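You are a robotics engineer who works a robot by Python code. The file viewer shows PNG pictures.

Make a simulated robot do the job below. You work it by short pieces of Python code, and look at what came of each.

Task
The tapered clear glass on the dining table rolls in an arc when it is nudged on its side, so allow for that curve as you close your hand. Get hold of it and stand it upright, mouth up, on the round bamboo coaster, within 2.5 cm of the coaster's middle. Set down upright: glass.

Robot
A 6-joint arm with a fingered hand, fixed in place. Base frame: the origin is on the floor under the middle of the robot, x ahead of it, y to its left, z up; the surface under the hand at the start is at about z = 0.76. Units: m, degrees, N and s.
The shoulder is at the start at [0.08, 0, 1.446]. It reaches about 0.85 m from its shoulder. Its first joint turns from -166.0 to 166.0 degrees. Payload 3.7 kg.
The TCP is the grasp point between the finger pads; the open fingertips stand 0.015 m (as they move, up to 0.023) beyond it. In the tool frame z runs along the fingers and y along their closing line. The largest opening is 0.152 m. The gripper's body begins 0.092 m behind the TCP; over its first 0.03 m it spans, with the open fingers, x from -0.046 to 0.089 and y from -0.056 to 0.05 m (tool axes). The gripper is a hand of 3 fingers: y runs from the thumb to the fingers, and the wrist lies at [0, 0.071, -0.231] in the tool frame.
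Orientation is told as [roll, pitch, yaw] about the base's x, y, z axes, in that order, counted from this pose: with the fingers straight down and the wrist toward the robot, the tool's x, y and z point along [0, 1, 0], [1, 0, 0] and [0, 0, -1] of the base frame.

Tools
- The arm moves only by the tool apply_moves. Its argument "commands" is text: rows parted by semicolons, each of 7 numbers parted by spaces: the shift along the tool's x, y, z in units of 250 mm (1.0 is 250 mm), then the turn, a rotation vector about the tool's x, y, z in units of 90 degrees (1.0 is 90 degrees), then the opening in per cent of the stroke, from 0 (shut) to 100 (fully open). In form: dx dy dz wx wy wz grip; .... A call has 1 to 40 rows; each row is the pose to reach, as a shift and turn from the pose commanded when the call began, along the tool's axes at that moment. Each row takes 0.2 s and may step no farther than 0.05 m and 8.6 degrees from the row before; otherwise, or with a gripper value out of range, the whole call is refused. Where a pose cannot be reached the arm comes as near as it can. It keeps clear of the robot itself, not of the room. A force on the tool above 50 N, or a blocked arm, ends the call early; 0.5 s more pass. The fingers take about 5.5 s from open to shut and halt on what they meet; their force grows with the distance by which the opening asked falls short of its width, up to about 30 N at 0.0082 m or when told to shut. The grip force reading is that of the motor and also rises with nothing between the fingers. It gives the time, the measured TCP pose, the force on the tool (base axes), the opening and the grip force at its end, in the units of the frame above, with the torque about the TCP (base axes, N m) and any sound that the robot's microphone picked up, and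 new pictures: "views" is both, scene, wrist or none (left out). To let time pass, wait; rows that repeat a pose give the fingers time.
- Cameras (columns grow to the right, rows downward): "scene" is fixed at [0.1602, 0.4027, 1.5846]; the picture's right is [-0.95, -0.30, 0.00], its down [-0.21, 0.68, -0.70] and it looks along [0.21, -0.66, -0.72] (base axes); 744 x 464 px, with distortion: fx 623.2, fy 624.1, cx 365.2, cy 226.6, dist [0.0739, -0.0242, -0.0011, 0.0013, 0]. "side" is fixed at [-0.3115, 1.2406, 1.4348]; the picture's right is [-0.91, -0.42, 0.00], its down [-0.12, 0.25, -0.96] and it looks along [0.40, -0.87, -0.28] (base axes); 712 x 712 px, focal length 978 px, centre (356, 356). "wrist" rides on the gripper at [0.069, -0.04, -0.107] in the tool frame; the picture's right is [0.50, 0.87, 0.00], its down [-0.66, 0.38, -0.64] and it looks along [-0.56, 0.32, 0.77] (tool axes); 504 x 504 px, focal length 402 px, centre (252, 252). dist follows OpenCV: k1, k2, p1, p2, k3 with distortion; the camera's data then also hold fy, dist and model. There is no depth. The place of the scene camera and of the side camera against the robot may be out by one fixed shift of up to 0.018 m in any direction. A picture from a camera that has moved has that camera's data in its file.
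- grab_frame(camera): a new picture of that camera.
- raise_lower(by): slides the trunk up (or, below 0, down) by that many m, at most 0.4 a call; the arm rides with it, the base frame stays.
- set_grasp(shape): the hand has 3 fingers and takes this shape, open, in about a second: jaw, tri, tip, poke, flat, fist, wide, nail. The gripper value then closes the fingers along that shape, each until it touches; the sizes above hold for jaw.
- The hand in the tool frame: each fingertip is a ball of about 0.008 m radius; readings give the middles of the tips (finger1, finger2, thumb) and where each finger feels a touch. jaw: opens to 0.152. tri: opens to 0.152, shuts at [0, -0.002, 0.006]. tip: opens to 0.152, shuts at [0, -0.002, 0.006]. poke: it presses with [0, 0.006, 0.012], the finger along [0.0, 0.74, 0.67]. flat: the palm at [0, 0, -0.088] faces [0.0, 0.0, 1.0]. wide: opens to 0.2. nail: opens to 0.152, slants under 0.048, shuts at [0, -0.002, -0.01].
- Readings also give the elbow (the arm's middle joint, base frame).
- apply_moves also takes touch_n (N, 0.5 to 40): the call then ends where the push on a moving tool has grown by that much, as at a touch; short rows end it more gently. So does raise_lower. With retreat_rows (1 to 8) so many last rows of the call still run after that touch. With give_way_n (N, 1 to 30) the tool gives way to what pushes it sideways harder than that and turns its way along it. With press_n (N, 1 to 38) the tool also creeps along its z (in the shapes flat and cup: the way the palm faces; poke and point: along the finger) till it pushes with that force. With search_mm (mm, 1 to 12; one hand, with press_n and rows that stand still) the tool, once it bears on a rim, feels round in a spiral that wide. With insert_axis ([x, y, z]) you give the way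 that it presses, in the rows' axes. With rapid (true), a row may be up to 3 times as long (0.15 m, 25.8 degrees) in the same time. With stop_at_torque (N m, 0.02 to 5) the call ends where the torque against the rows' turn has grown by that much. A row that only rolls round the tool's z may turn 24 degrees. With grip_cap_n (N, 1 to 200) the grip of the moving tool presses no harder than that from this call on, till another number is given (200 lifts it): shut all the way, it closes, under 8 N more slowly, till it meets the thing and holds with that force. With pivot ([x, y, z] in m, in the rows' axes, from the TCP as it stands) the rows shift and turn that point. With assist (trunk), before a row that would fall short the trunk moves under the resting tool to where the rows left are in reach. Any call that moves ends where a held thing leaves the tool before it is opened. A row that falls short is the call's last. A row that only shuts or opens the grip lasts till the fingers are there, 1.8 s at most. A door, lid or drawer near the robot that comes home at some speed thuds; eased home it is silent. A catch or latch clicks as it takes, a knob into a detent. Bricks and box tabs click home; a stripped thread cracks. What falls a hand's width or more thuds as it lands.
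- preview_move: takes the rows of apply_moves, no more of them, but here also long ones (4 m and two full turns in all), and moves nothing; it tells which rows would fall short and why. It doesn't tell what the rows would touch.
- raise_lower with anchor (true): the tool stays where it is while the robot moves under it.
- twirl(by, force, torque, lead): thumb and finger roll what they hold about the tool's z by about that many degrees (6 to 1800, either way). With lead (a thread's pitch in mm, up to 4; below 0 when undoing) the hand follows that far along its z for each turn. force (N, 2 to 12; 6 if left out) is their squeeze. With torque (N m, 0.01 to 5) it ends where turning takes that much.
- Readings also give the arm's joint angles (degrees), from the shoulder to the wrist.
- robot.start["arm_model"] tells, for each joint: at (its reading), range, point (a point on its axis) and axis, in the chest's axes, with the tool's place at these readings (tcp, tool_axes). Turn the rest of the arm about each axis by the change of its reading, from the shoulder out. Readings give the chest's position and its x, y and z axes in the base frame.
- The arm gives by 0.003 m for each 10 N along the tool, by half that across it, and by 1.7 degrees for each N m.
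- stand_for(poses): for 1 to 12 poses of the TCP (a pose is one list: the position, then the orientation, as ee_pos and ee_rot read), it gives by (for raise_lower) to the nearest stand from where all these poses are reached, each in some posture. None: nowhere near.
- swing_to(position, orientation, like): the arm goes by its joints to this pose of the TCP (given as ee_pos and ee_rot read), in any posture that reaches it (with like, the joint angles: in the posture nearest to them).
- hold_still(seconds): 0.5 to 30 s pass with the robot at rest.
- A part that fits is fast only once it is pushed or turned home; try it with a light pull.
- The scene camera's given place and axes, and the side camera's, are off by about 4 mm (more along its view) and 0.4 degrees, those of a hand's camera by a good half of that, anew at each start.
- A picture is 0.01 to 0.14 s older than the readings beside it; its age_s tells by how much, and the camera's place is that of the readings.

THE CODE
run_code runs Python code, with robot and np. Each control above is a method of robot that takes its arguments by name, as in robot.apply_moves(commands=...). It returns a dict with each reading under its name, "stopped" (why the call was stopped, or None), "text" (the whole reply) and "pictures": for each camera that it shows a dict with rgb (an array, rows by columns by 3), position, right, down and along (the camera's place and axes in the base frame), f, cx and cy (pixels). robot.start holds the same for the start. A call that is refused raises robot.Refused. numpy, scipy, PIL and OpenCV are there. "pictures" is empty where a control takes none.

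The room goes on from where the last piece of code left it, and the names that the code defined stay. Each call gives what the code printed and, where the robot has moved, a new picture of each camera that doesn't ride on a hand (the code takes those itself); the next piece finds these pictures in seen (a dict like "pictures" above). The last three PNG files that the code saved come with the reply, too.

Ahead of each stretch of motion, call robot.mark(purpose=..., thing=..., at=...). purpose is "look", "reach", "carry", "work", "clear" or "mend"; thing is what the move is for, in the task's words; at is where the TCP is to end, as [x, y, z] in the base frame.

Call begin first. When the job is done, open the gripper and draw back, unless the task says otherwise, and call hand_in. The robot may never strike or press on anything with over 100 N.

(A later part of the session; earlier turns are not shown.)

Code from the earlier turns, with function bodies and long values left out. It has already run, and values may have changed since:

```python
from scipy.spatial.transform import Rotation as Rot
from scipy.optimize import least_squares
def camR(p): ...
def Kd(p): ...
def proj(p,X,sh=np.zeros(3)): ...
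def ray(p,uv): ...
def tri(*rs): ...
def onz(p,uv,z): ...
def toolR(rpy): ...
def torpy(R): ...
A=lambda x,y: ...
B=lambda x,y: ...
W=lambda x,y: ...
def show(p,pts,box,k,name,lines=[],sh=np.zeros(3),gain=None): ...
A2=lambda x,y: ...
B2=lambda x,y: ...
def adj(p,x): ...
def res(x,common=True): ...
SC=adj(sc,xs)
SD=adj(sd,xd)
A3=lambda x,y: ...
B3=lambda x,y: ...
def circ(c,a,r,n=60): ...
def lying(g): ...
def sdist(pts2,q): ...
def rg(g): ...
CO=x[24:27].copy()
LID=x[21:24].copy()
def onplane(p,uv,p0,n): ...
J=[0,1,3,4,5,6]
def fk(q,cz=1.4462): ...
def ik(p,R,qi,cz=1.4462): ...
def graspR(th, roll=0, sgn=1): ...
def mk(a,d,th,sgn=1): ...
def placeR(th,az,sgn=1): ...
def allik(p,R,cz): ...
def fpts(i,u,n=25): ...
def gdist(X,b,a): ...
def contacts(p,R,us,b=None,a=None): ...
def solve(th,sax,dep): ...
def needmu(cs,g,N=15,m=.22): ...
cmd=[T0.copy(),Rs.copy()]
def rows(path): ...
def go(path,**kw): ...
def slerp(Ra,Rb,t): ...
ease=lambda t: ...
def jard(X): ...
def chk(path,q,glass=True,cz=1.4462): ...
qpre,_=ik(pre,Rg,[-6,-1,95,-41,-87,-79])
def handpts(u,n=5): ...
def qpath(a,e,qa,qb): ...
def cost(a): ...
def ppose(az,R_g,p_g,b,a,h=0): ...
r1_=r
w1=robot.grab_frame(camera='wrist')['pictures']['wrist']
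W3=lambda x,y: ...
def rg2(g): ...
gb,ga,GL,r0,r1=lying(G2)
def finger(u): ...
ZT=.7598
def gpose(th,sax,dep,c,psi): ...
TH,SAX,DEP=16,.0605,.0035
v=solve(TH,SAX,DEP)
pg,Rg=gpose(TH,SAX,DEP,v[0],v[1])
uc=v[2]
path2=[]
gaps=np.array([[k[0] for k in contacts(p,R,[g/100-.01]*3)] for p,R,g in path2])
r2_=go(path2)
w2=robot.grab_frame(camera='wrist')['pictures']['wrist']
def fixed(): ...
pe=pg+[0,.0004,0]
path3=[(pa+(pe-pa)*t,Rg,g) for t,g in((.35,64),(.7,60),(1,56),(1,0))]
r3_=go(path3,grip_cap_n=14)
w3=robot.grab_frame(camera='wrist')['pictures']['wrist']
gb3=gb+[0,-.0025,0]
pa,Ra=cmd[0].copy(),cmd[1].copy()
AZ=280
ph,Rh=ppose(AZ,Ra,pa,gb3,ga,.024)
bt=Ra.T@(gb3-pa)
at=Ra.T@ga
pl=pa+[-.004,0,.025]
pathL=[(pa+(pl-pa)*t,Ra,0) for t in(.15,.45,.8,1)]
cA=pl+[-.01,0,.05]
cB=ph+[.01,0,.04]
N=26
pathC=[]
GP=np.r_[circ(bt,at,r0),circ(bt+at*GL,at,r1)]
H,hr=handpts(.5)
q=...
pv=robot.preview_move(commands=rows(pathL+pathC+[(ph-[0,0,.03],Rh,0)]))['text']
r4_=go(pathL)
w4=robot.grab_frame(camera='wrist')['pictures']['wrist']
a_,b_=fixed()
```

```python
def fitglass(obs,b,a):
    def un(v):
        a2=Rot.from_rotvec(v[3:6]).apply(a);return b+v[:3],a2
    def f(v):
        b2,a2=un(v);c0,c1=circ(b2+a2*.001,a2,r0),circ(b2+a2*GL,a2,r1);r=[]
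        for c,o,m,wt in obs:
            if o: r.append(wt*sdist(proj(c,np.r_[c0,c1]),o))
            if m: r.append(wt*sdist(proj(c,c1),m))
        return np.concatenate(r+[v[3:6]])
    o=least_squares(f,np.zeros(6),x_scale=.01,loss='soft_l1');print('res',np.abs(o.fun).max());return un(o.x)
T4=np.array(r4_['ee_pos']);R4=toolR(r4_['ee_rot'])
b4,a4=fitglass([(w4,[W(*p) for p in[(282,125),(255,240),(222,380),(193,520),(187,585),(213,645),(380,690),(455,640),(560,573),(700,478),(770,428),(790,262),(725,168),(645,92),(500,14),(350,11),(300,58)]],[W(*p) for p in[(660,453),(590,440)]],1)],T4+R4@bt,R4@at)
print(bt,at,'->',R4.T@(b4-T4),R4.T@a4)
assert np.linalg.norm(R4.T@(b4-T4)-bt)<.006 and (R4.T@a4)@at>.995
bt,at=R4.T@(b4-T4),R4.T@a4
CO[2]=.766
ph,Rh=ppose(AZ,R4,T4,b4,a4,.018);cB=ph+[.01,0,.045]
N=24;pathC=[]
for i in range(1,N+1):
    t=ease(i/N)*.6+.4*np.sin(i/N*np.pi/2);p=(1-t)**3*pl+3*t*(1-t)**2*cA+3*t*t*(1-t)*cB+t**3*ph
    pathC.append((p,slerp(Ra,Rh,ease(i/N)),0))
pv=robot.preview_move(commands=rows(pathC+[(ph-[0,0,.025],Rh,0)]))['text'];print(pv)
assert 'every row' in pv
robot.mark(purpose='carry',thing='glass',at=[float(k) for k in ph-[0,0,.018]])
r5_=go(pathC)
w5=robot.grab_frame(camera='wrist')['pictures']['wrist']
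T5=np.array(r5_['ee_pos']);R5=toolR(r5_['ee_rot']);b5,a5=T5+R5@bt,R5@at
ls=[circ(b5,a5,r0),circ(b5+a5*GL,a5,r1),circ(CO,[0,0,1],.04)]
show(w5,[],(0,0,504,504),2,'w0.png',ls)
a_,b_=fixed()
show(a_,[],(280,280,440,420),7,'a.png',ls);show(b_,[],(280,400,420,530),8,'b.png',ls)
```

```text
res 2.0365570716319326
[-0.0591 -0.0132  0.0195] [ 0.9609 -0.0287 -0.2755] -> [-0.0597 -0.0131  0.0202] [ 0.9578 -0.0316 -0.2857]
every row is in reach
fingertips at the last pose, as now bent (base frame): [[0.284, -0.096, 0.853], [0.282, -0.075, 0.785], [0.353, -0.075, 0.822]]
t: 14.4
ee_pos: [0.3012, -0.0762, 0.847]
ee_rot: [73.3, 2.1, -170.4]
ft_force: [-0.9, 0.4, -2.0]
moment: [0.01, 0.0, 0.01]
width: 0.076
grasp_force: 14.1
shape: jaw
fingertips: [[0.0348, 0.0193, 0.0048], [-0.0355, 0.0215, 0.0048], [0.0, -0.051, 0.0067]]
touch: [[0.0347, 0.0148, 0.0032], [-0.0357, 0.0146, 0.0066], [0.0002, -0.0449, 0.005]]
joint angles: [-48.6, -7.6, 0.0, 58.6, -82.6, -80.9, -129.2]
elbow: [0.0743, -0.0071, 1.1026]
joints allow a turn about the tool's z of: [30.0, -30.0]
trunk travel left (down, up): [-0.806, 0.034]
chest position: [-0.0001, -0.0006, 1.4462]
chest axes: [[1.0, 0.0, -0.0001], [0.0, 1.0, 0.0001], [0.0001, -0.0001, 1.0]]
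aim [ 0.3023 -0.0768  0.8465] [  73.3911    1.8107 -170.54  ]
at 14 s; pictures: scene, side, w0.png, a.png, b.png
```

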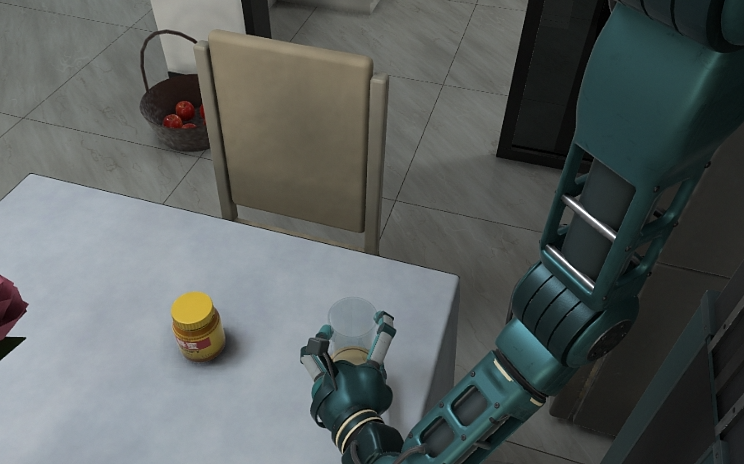

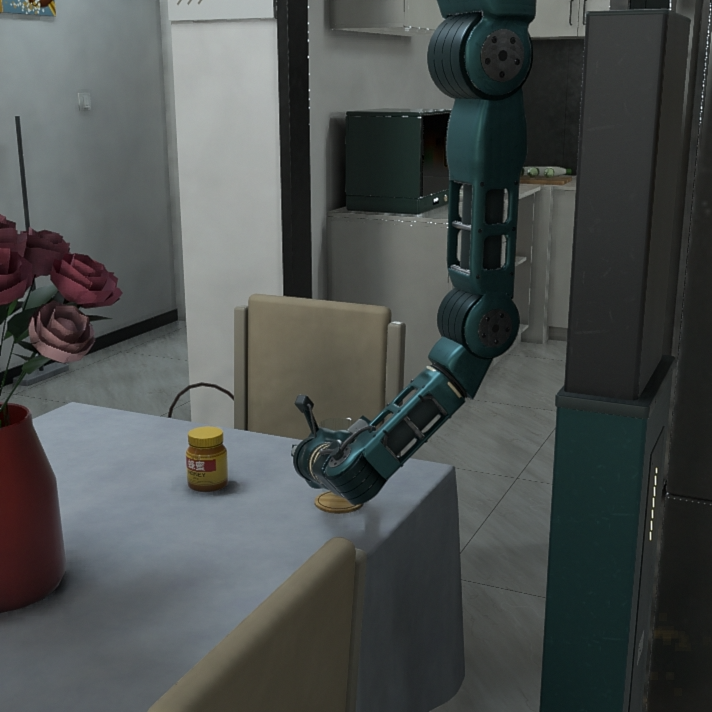

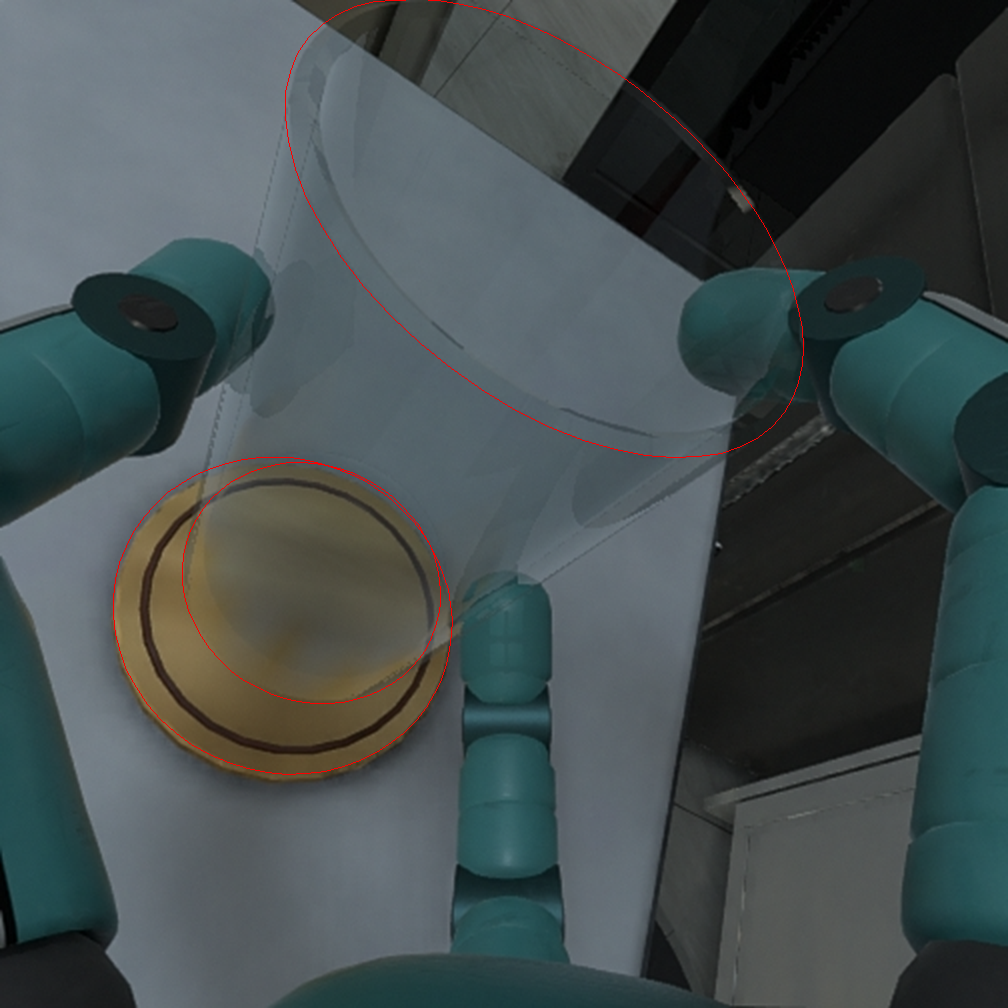

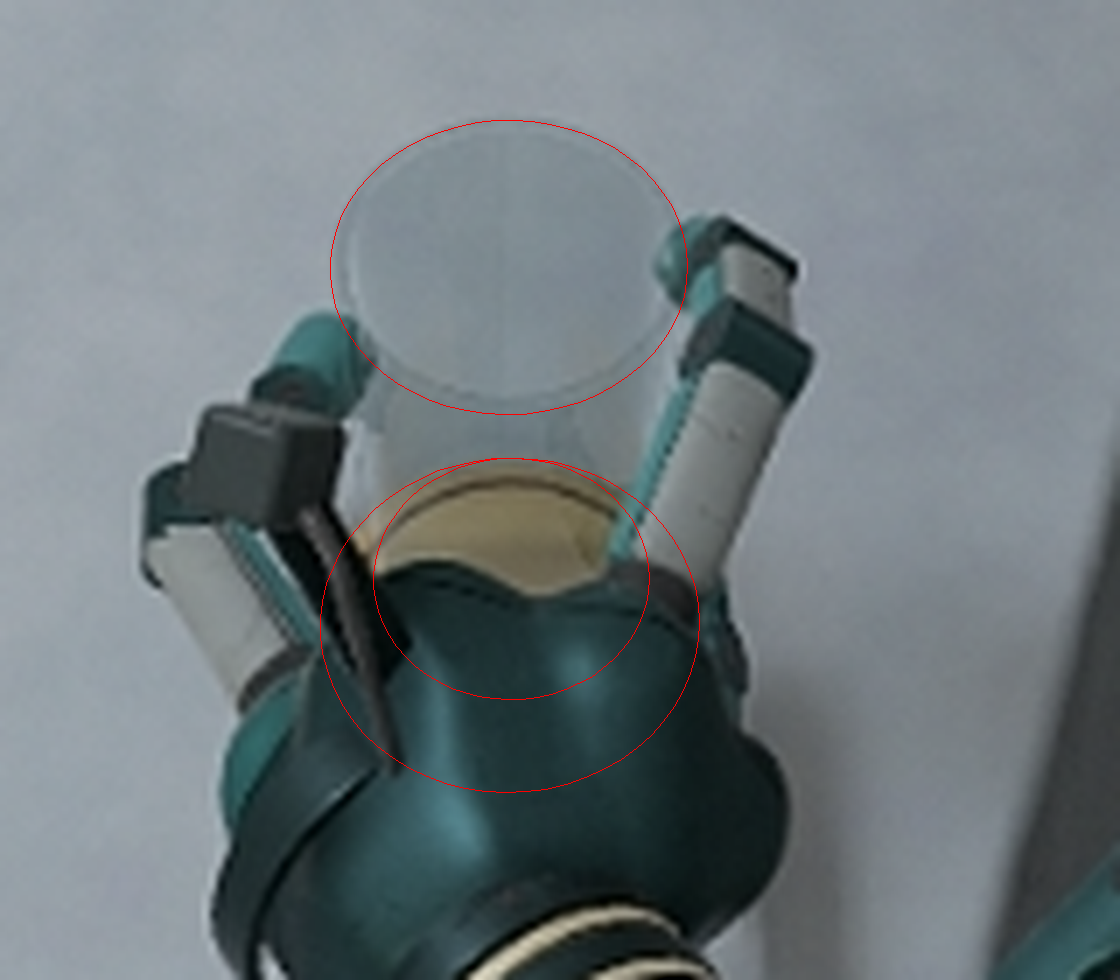

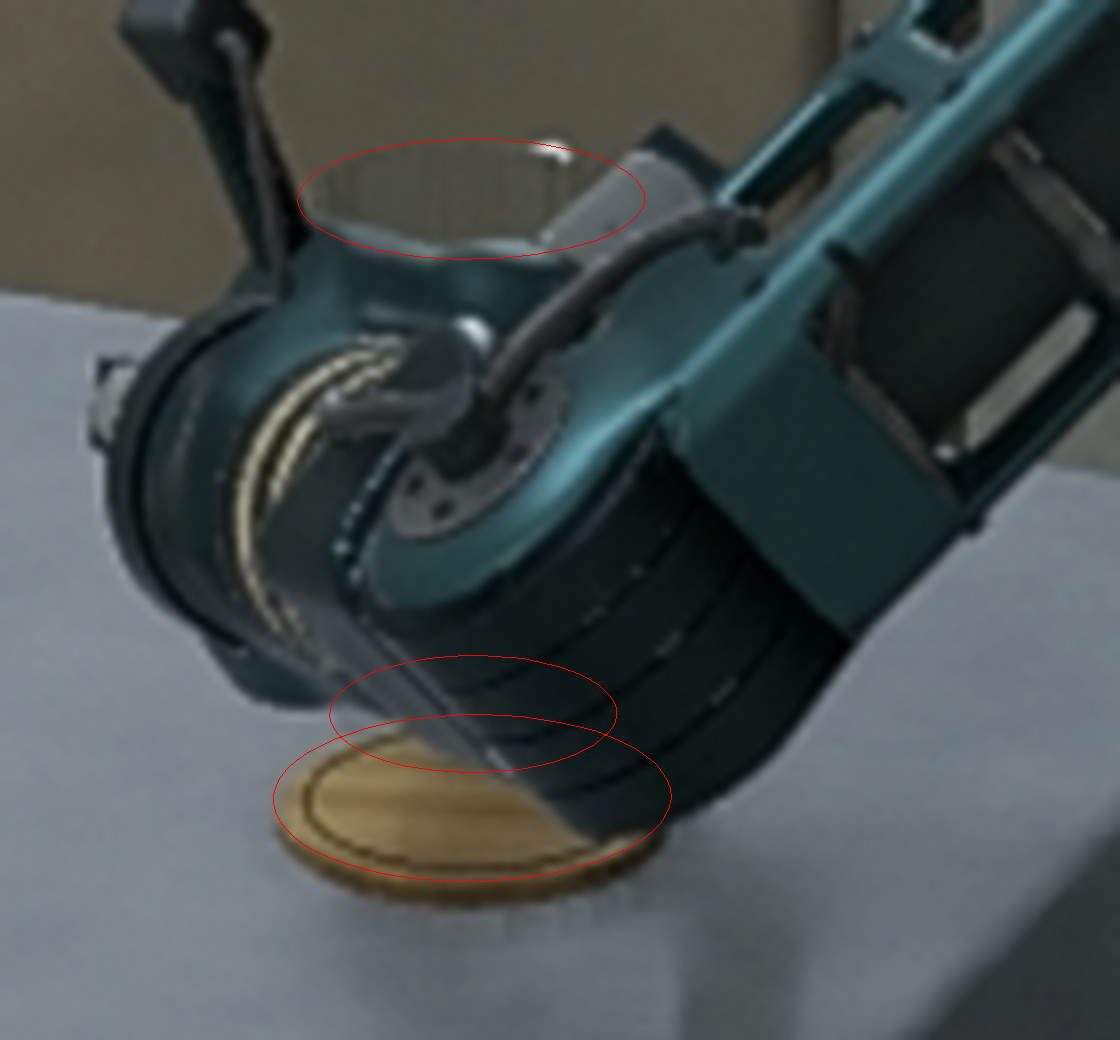

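```python
pa,Ra=cmd[0].copy(),cmd[1].copy()
ds=np.cumsum([3,4,4,3,2,1.2,1.2,1.2,1.2,1.2,1.2])/1000
r6_=go([(pa+[.0008*min(1,d/.01),0,-d],Ra,0) for d in ds],touch_n=2.5)
w6=robot.grab_frame(camera='wrist')['pictures']['wrist']
T6=np.array(r6_['ee_pos']);R6=toolR(r6_['ee_rot']);b6,a6=T6+R6@bt,R6@at;print(b6,a6,r6_['stopped'])
ls=[circ(b6,a6,r0),circ(b6+a6*GL,a6,r1),circ(CO,[0,0,1],.04)]
show(w6,[],(0,0,504,504),2,'w0.png',ls)
a_,b_=fixed()
show(a_,[],(280,280,440,420),7,'a.png',ls)
```

```text
t: 16.8
ee_pos: [0.3037, -0.0778, 0.8307]
ee_rot: [73.1, 1.9, -170.5]
ft_force: [-0.7, -0.4, -1.4]
moment: [0.01, 0.03, 0.02]
width: 0.076
grasp_force: 14.4
shape: jaw
fingertips: [[0.0348, 0.0193, 0.0048], [-0.0355, 0.0215, 0.0048], [0.0, -0.051, 0.0067]]
touch: [[0.0331, 0.0146, 0.0029], [-0.0365, 0.0151, 0.006], [0.0003, -0.0453, 0.0056]]
joint angles: [-48.2, -3.9, 0.0, 49.0, -83.8, -79.9, -123.4]
elbow: [0.09, 0.0084, 1.1061]
joints allow a turn about the tool's z of: [20.0, -30.0]
trunk travel left (down, up): [-0.806, 0.034]
chest position: [-0.0, -0.0005, 1.4461]
chest axes: [[1.0, 0.0, -0.0002], [0.0, 1.0, 0.0], [0.0002, 0.0, 1.0]]
stopped in row 9: the force on the tool changed by as much as was asked; the commanded pose now lies on the row's line, as far along as the tool got
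aim [ 0.3031 -0.0768  0.8233] [  73.3911    1.8107 -170.54  ]
[ 0.319  -0.0772  0.7682] [-0.0007 -0.0053  1.    ] stopped in row 9: the force on the tool changed by as much as was asked; the commanded pose now lies on the row's line, as far along as the tool got
at 17 s; pictures: scene, side, w0.png, a.png
```

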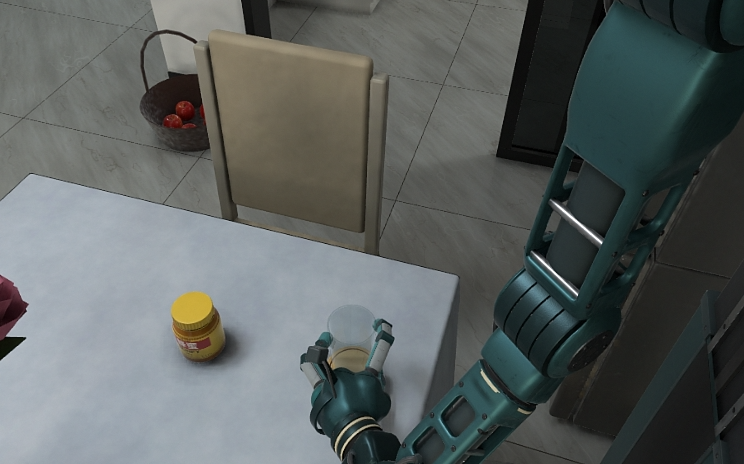

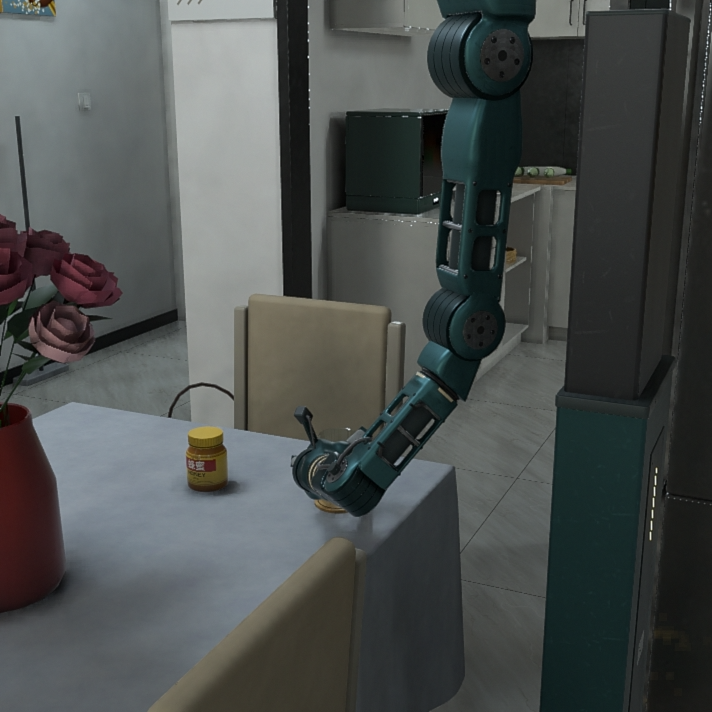

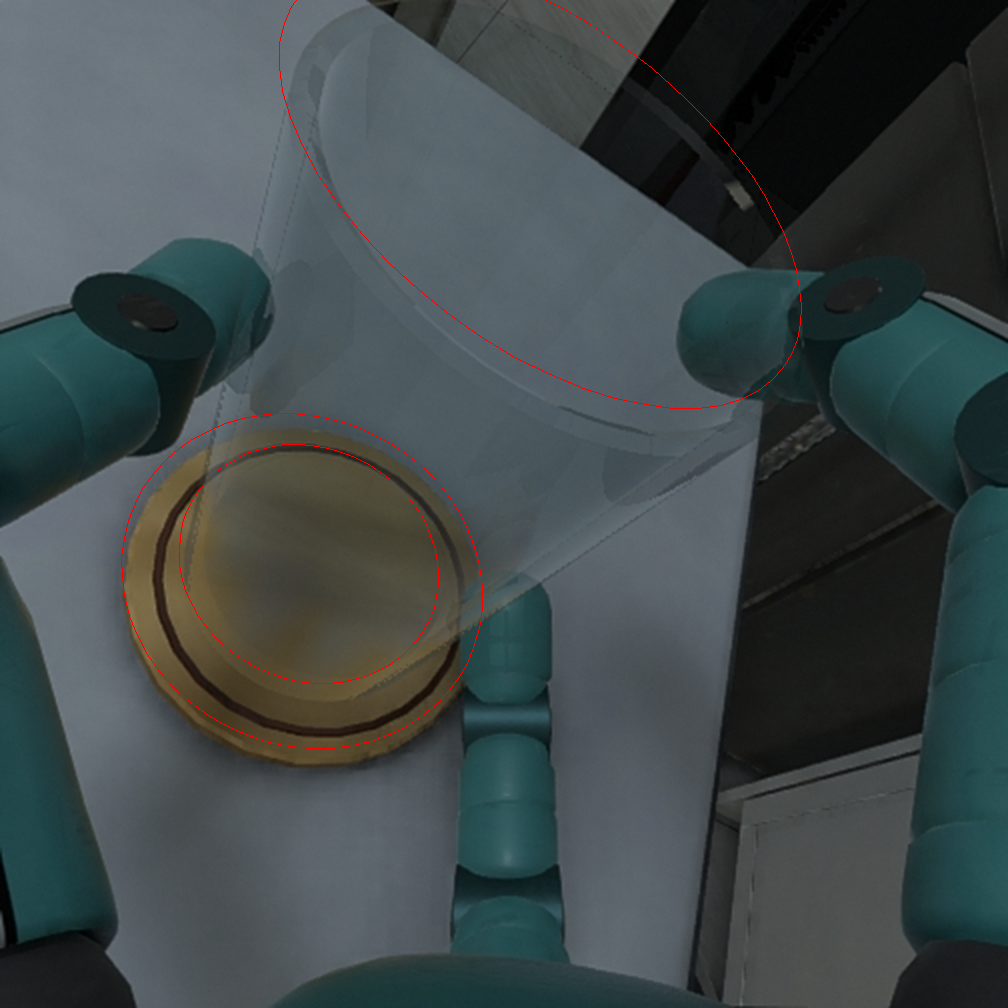

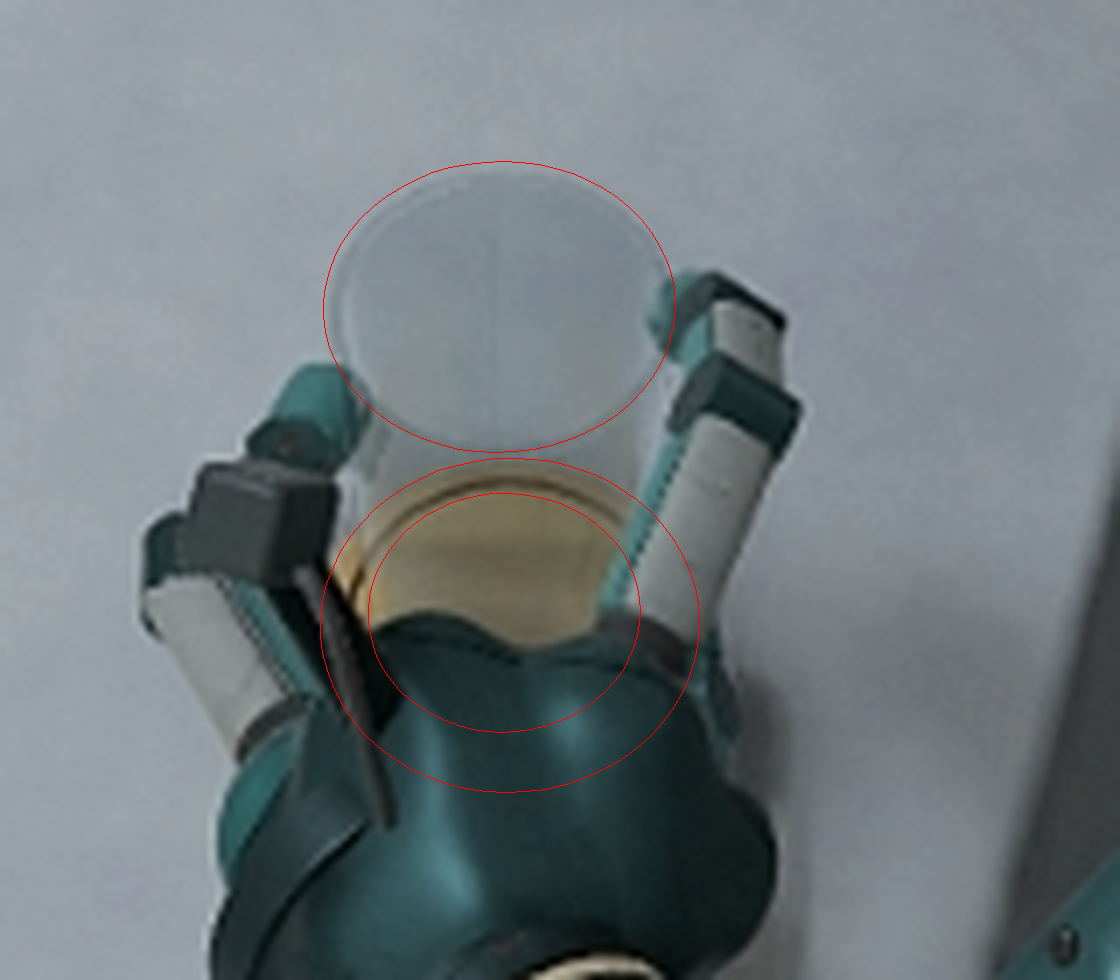

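```python
def rel(w,r):
    R=toolR(r['ee_rot']);return R.T@(w['position']-np.array(r['ee_pos'])),camR(w)@R
for w,r in((w1,r1_),(w2,r2_),(w3,r3_),(w4,r4_),(w5,r5_),(w6,r6_)): print(rel(w,r)[0],rel(w,r)[1][2],w['age_s'])
ct,cR=rel(w5,r5_)
def tcp_from(w):
    R=camR(w).T@cR;return w['position']-R@ct,R
g_=robot.grab_frame(camera='wrist');print(g_['text']);w7=g_['pictures']['wrist']
for w in(w6,w7): print(tcp_from(w)[0],torpy(tcp_from(w)[1]))
T7,R7=tcp_from(w7);b7,a7=T7+R7@bt,R7@at;print(b7,a7)
ls=[circ(b7,a7,r0),circ(b7+a7*GL,a7,r1),circ(CO,[0,0,1],.04)]
show(w7,[],(0,0,504,504),2,'w0.png',ls)
a_,b_=fixed()
show(a_,[],(280,280,440,420),7,'a.png',ls)
```

```text
[ 0.0707 -0.0402 -0.1068] [-0.5581  0.3218  0.7649] 0.033
[ 0.0704 -0.0404 -0.1067] [-0.5585  0.3217  0.7646] 0.035
[ 0.0699 -0.0417 -0.1069] [-0.5583  0.3234  0.764 ] 0.042
[ 0.0703 -0.0413 -0.1057] [-0.5603  0.3226  0.7629] 0.047
[ 0.0705 -0.0408 -0.1055] [-0.56    0.321   0.7637] 0.035
[ 0.0668 -0.0385 -0.1085] [-0.5561  0.3208  0.7667] 0.038
taken
[ 0.301  -0.0748  0.8284] [  73.441     1.9914 -170.5926]
[ 0.301  -0.0748  0.8284] [  73.441     1.9914 -170.5926]
[ 0.3164 -0.0746  0.7659] [-0.0033  0.0003  1.    ]
at 17 s; pictures: w0.png, a.png
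```

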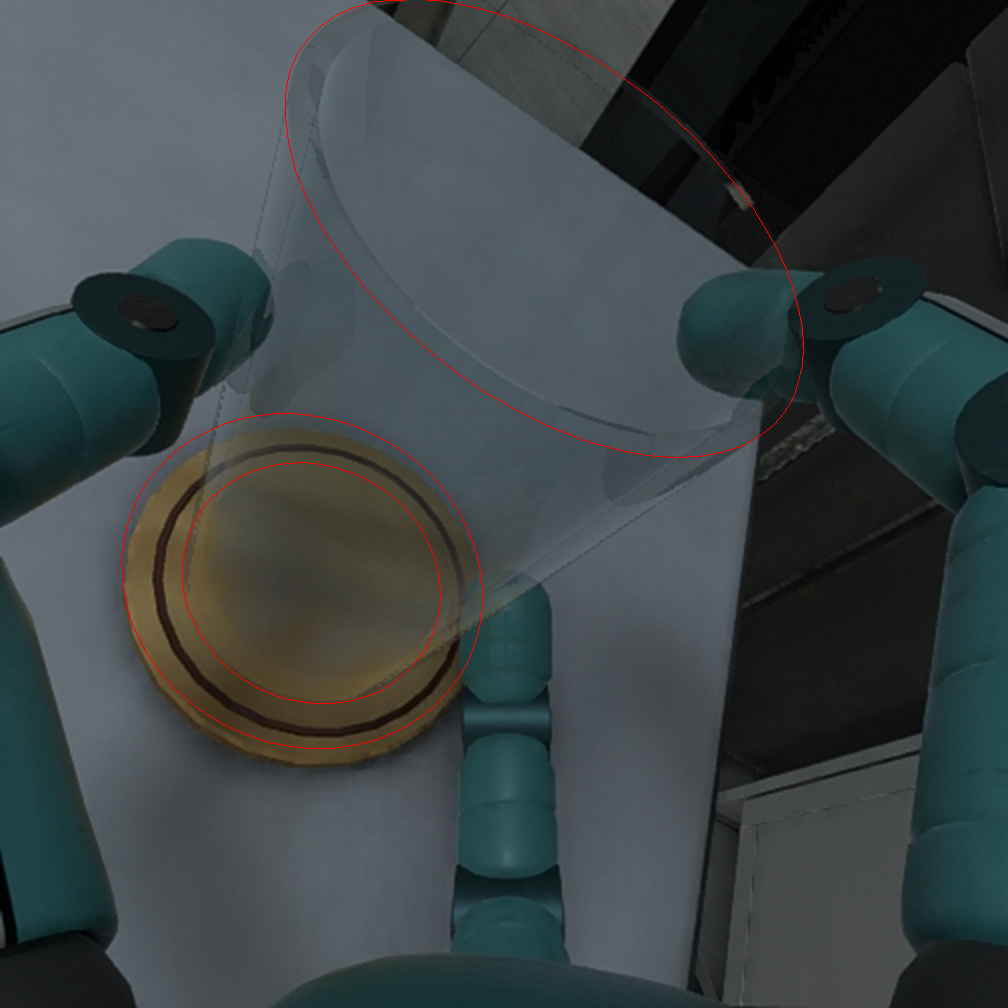

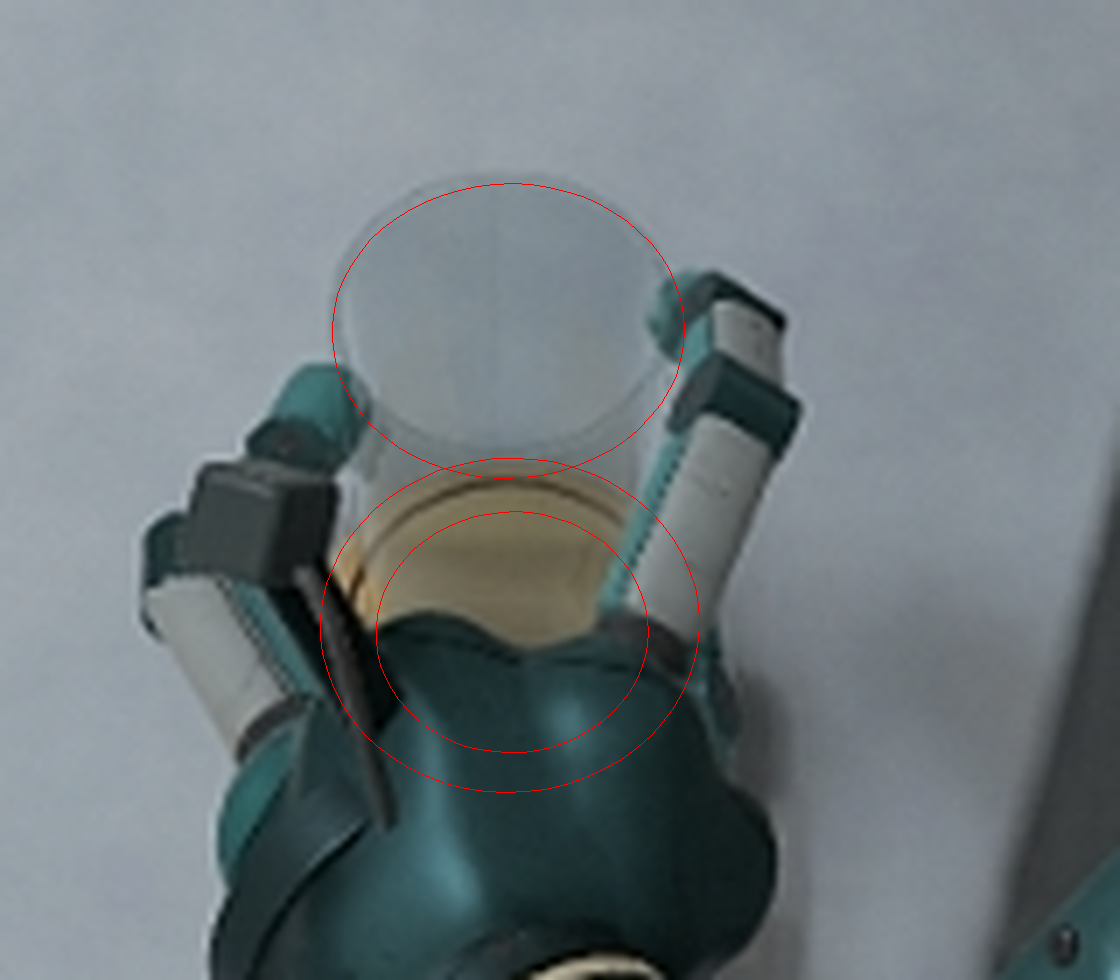

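```python
cmd[:]=[np.array([.3031,-.0768,.8295]),Rh.copy()]
pa,Ra=cmd[0].copy(),cmd[1].copy()
p_=pa-[0,0,.0008];bS=p_+Ra@bt;up=np.array([0,0,1.])
pathO=[(p_,Ra,0),(p_,Ra,59)]
for g in(62.5,66,69.5,73,76.5):
    d=(g-59)/100*.076;pathO.append((p_+up*d*.95+Ra[:,1]*d*.15,Ra,g))
po=pathO[-1][0];back=-Ra[:,2]
pend=po+back*.085+up*.025
pathR=[(po+back*.085*t+up*.025*t*t,Ra,min(82,76.5+10*t)) for t in ease(np.arange(1,10)/9)]
for p,R,g in pathO[1:]+pathR:
    cs=contacts(p,R,[g/100]*3,bS,up);X,rr=fpts(1,g/100);X=X@R.T+p
    dr=np.maximum(0,np.linalg.norm(X[:,:2]-CO[:2],axis=1)-.04)
    print(p,round(g),np.array([k[0] for k in cs]),'tab %.4f coaster %.4f'%(cs[1][4]-ZT,(np.hypot(dr,X[:,2]-CO[2])-rr).min()))
pv=robot.preview_move(commands=rows(pathO+pathR))['text'];print(pv);assert 'every row' in pv
robot.mark(purpose='clear',thing='glass',at=[float(k) for k in pend])
r8_=go(pathO)
w8=robot.grab_frame(camera='wrist')['pictures']['wrist']
ls=[circ(bS,up,r0),circ(bS+up*GL,up,r1)]
show(w8,[],(0,0,504,504),2,'w0.png',ls)
a_,b_=fixed()
show(a_,[],(280,280,440,420),7,'a.png',ls)
```

```text
[ 0.3031 -0.0768  0.8287] 59 [ 0.0037  0.0035 -0.002 ] tab 0.0087 coaster 0.0067
[ 0.3027 -0.0769  0.8312] 62 [0.0055 0.0052 0.0001] tab 0.0097 coaster 0.0078
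[ 0.3023 -0.0769  0.8337] 66 [0.008  0.007  0.0022] tab 0.0108 coaster 0.0089
[ 0.3019 -0.077   0.8362] 70 [0.0113 0.0087 0.0043] tab 0.0119 coaster 0.0098
[ 0.3015 -0.0771  0.8388] 73 [0.0153 0.0105 0.0065] tab 0.0131 coaster 0.0106
[ 0.3011 -0.0771  0.8413] 76 [0.0196 0.0122 0.0086] tab 0.0143 coaster 0.0116
[ 0.3006 -0.0744  0.8421] 77 [0.0197 0.0132 0.0087] tab 0.0150 coaster 0.0127
[ 0.2993 -0.067   0.8447] 78 [0.0209 0.0162 0.0096] tab 0.0173 coaster 0.0160
[ 0.2975 -0.0563  0.8492] 79 [0.0249 0.0221 0.0127] tab 0.0214 coaster 0.0226
[ 0.2952 -0.0437  0.8557] 81 [0.0325 0.0307 0.0188] tab 0.0273 coaster 0.0327
[ 0.2929 -0.0304  0.8639] 82 [0.0428 0.0408 0.0269] tab 0.0347 coaster 0.0453
[ 0.2907 -0.0177  0.873 ] 82 [0.0541 0.0507 0.0352] tab 0.0438 coaster 0.0591
[ 0.2888 -0.007   0.8816] 82 [0.065  0.0594 0.0437] tab 0.0524 coaster 0.0717
[0.2875 0.0003 0.888 ] 82 [0.0733 0.0656 0.0507] tab 0.0588 coaster 0.0809
[0.287  0.0031 0.8906] 82 [0.0766 0.068  0.0535] tab 0.0613 coaster 0.0844
every row is in reach
fingertips at the last pose, as now bent (base frame): [[0.269, -0.015, 0.922], [0.266, 0.005, 0.854], [0.338, 0.005, 0.89]]
t: 19.4
ee_pos: [0.3017, -0.0771, 0.8417]
ee_rot: [73.3, 2.0, -170.5]
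ft_force: [-0.1, 0.2, 0.2]
moment: [-0.04, -0.02, 0.0]
width: 0.112
grasp_force: 0.0
shape: jaw
fingertips: [[0.0573, 0.0329, 0.0057], [-0.0572, 0.033, 0.0064], [0.0001, -0.0659, 0.0059]]
joint angles: [-48.9, -6.6, 0.0, 55.8, -82.7, -81.0, -127.5]
elbow: [0.0779, -0.0048, 1.1038]
joints allow a turn about the tool's z of: [30.0, -30.0]
trunk travel left (down, up): [-0.806, 0.034]
chest position: [-0.0003, -0.0006, 1.4462]
chest axes: [[1.0, 0.0, 0.0001], [0.0, 1.0, 0.0], [-0.0001, 0.0, 1.0]]
aim [ 0.3011 -0.0771  0.8413] [  73.3911    1.8107 -170.54  ]
at 19 s; pictures: scene, side, w0.png, a.png
```

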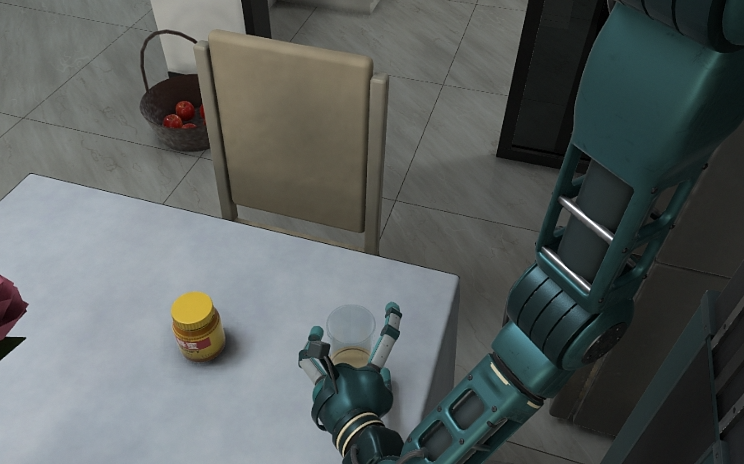

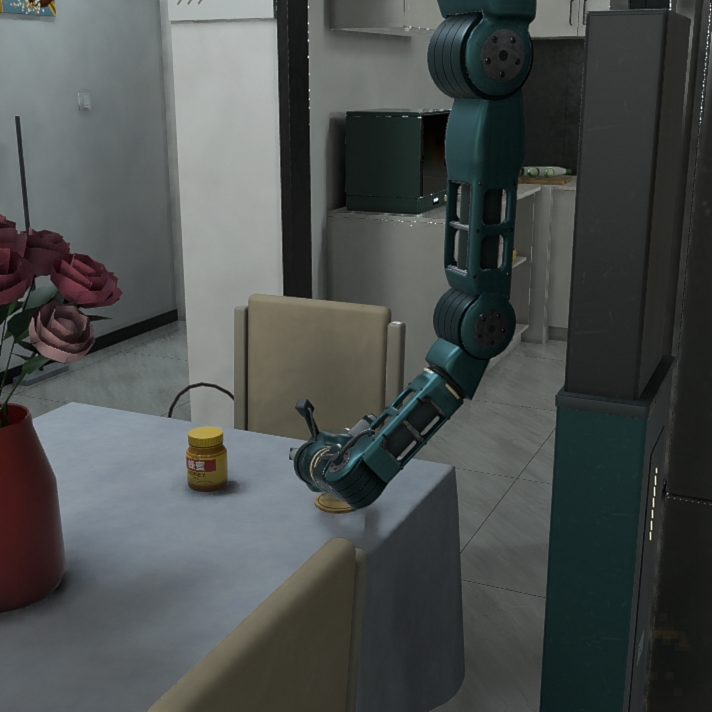

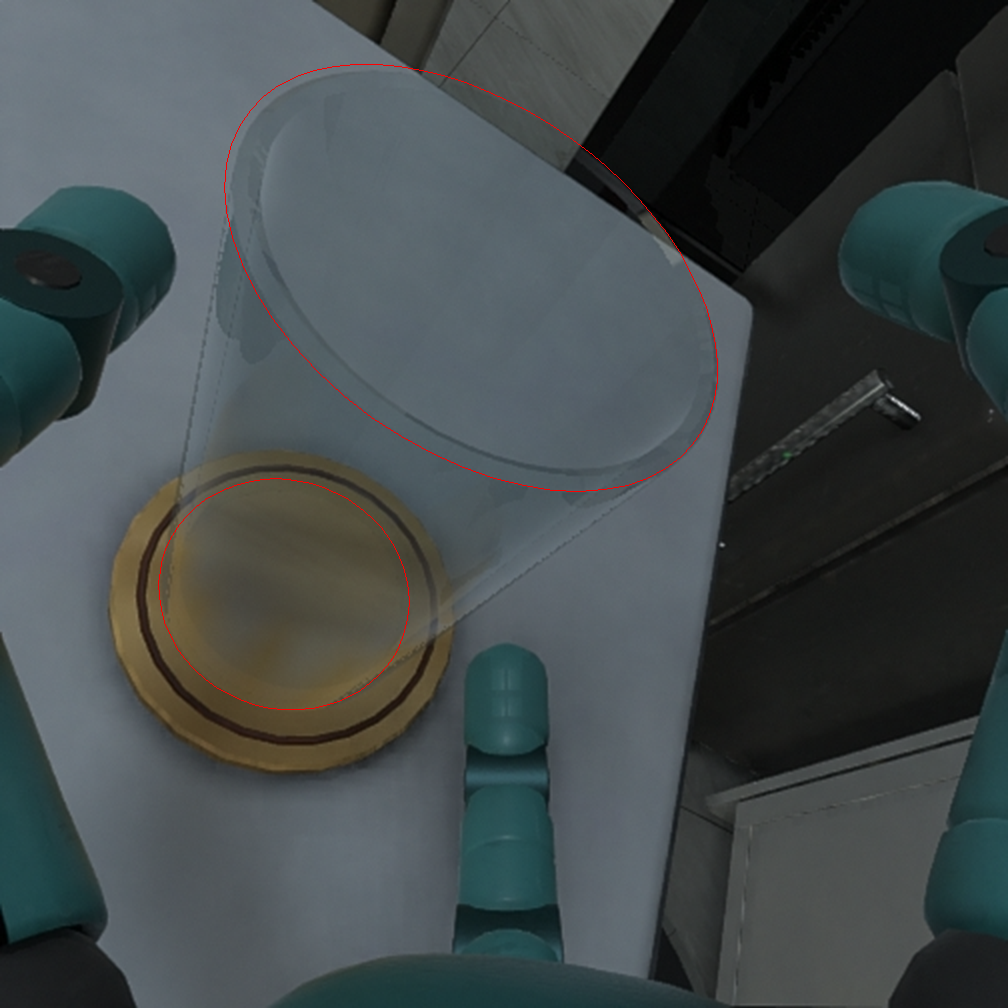

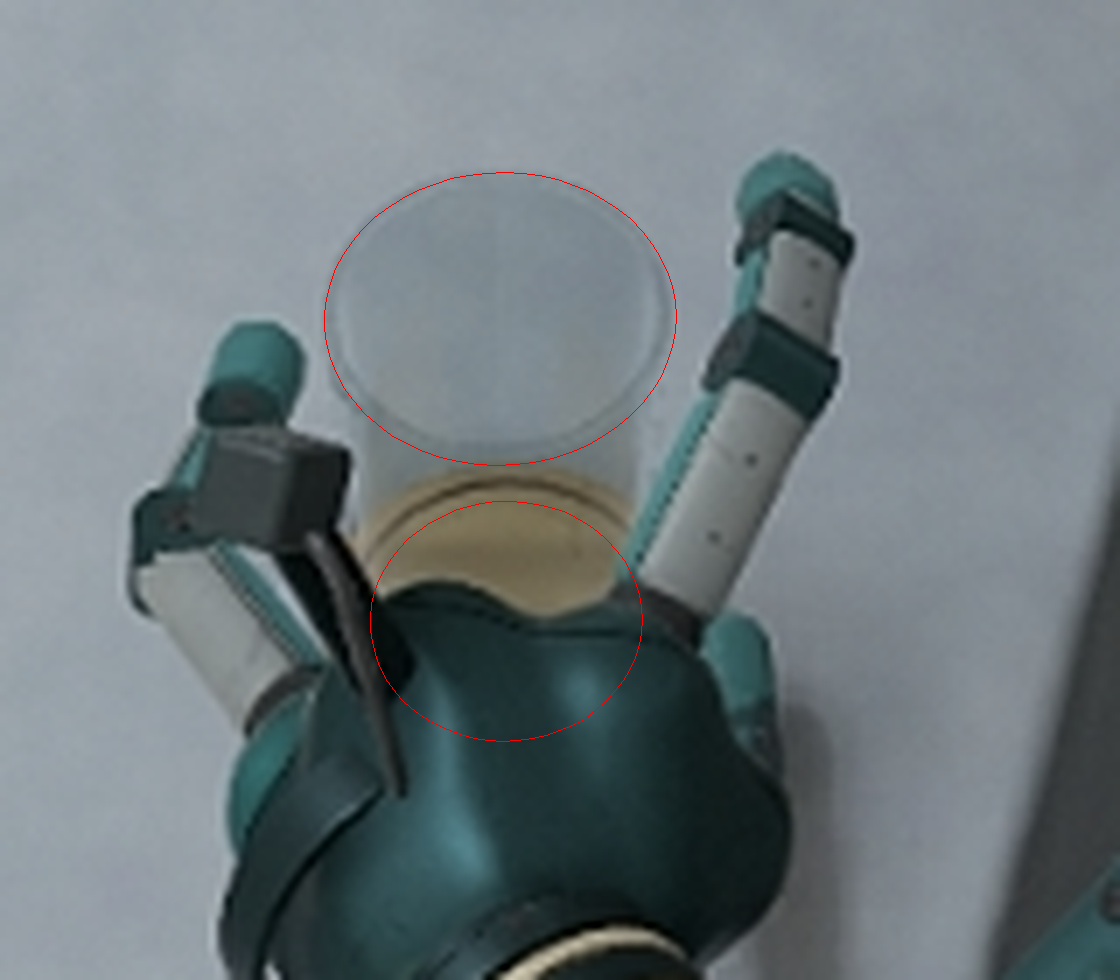

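```python
pathR=[(po+back*.095*t+up*.035*t*t,Ra,min(100,76.5+3*(i+1))) for i,t in enumerate(ease(np.arange(1,10)/9))]
pv=robot.preview_move(commands=rows(pathR))['text'];print(pv);assert 'every row' in pv
gaps=np.array([[k[0] for k in contacts(p,R,[g/100]*3,bS,up)]+[contacts(p,R,[g/100]*3,bS,up)[1][4]-ZT] for p,R,g in pathR]);print(gaps.min(0));assert gaps.min()>.007
robot.mark(purpose='clear',thing='glass',at=[float(k) for k in pathR[-1][0]])
r9_=go(pathR)
w9=robot.grab_frame(camera='wrist')['pictures']['wrist']
show(w9,[],(0,0,504,504),2,'w0.png',ls)
a_,b_=fixed()
show(a_,[],(160,280,440,440),5,'a.png',ls+[circ(LID,up,.0285),circ(CO,up,.04)])
print('off middle',np.linalg.norm((bS-CO)[:2]))
```

```text
every row is in reach
fingertips at the last pose, as now bent (base frame): [[0.255, -0.015, 0.955], [0.253, 0.017, 0.846], [0.351, 0.017, 0.903]]
[0.0217 0.0144 0.0107 0.0142]
t: 21.6
ee_pos: [0.2859, 0.0138, 0.9044]
ee_rot: [73.2, 2.1, -170.5]
ft_force: [0.1, 0.4, -0.5]
moment: [-0.04, 0.02, 0.01]
width: 0.1515
grasp_force: 0.1
shape: jaw
fingertips: [[0.0724, 0.0415, 0.0052], [-0.0723, 0.0422, 0.0063], [0.0008, -0.084, 0.0066]]
joint angles: [-66.2, -3.8, 0.0, 70.8, -73.4, -99.1, -141.6]
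elbow: [0.0849, 0.0114, 1.1066]
joints allow a turn about the tool's z of: [30.0, -30.0]
trunk travel left (down, up): [-0.806, 0.034]
chest position: [-0.0002, -0.0005, 1.4462]
chest axes: [[1.0, 0.0, 0.0], [0.0, 1.0, 0.0], [0.0, 0.0, 1.0]]
aim [0.2853 0.0125 0.9034] [  73.3911    1.8107 -170.54  ]
off middle 0.0008477087966138416
at 22 s; pictures: scene, side, w0.png, a.png
```

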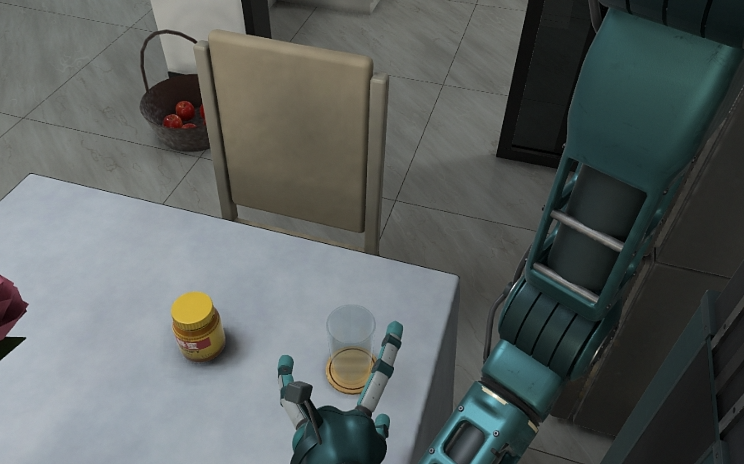

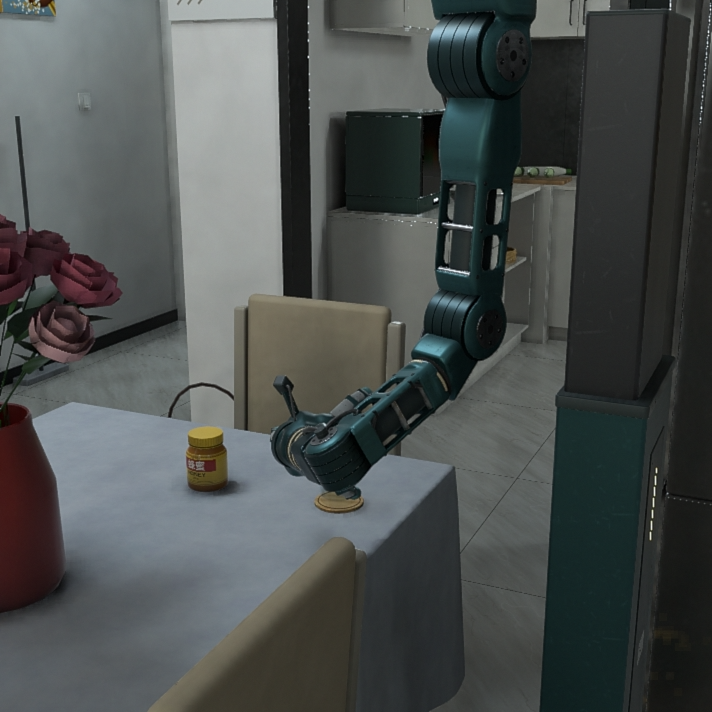

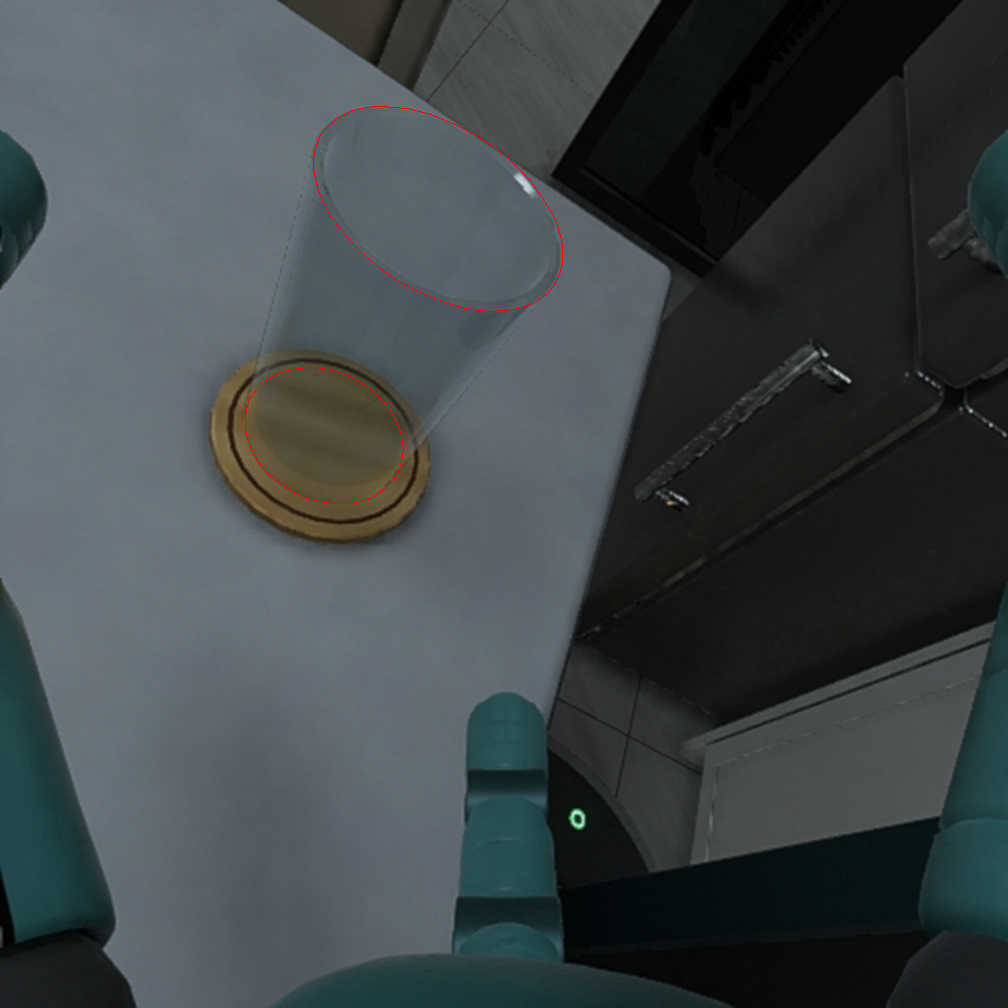

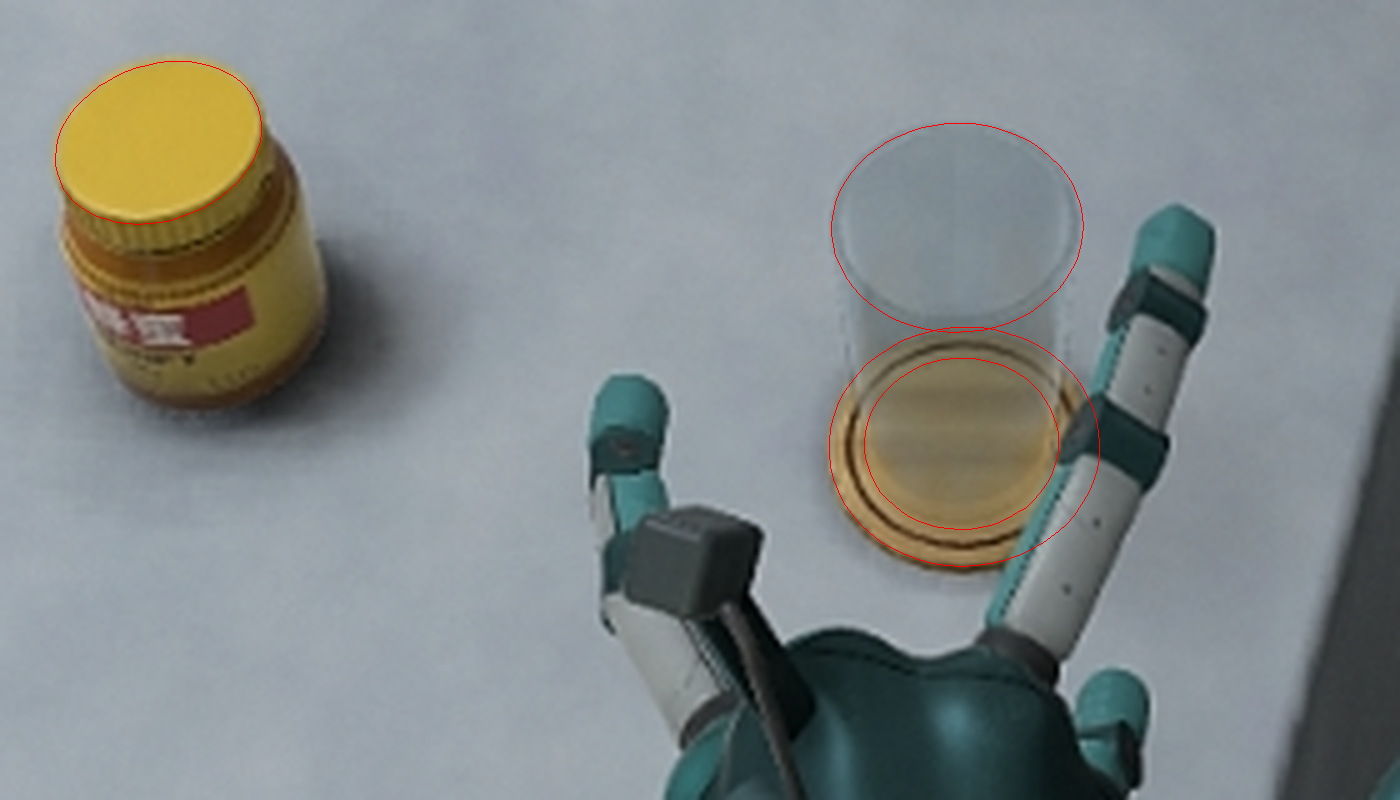

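Request:
hand_in()

```text
Handed in.
```

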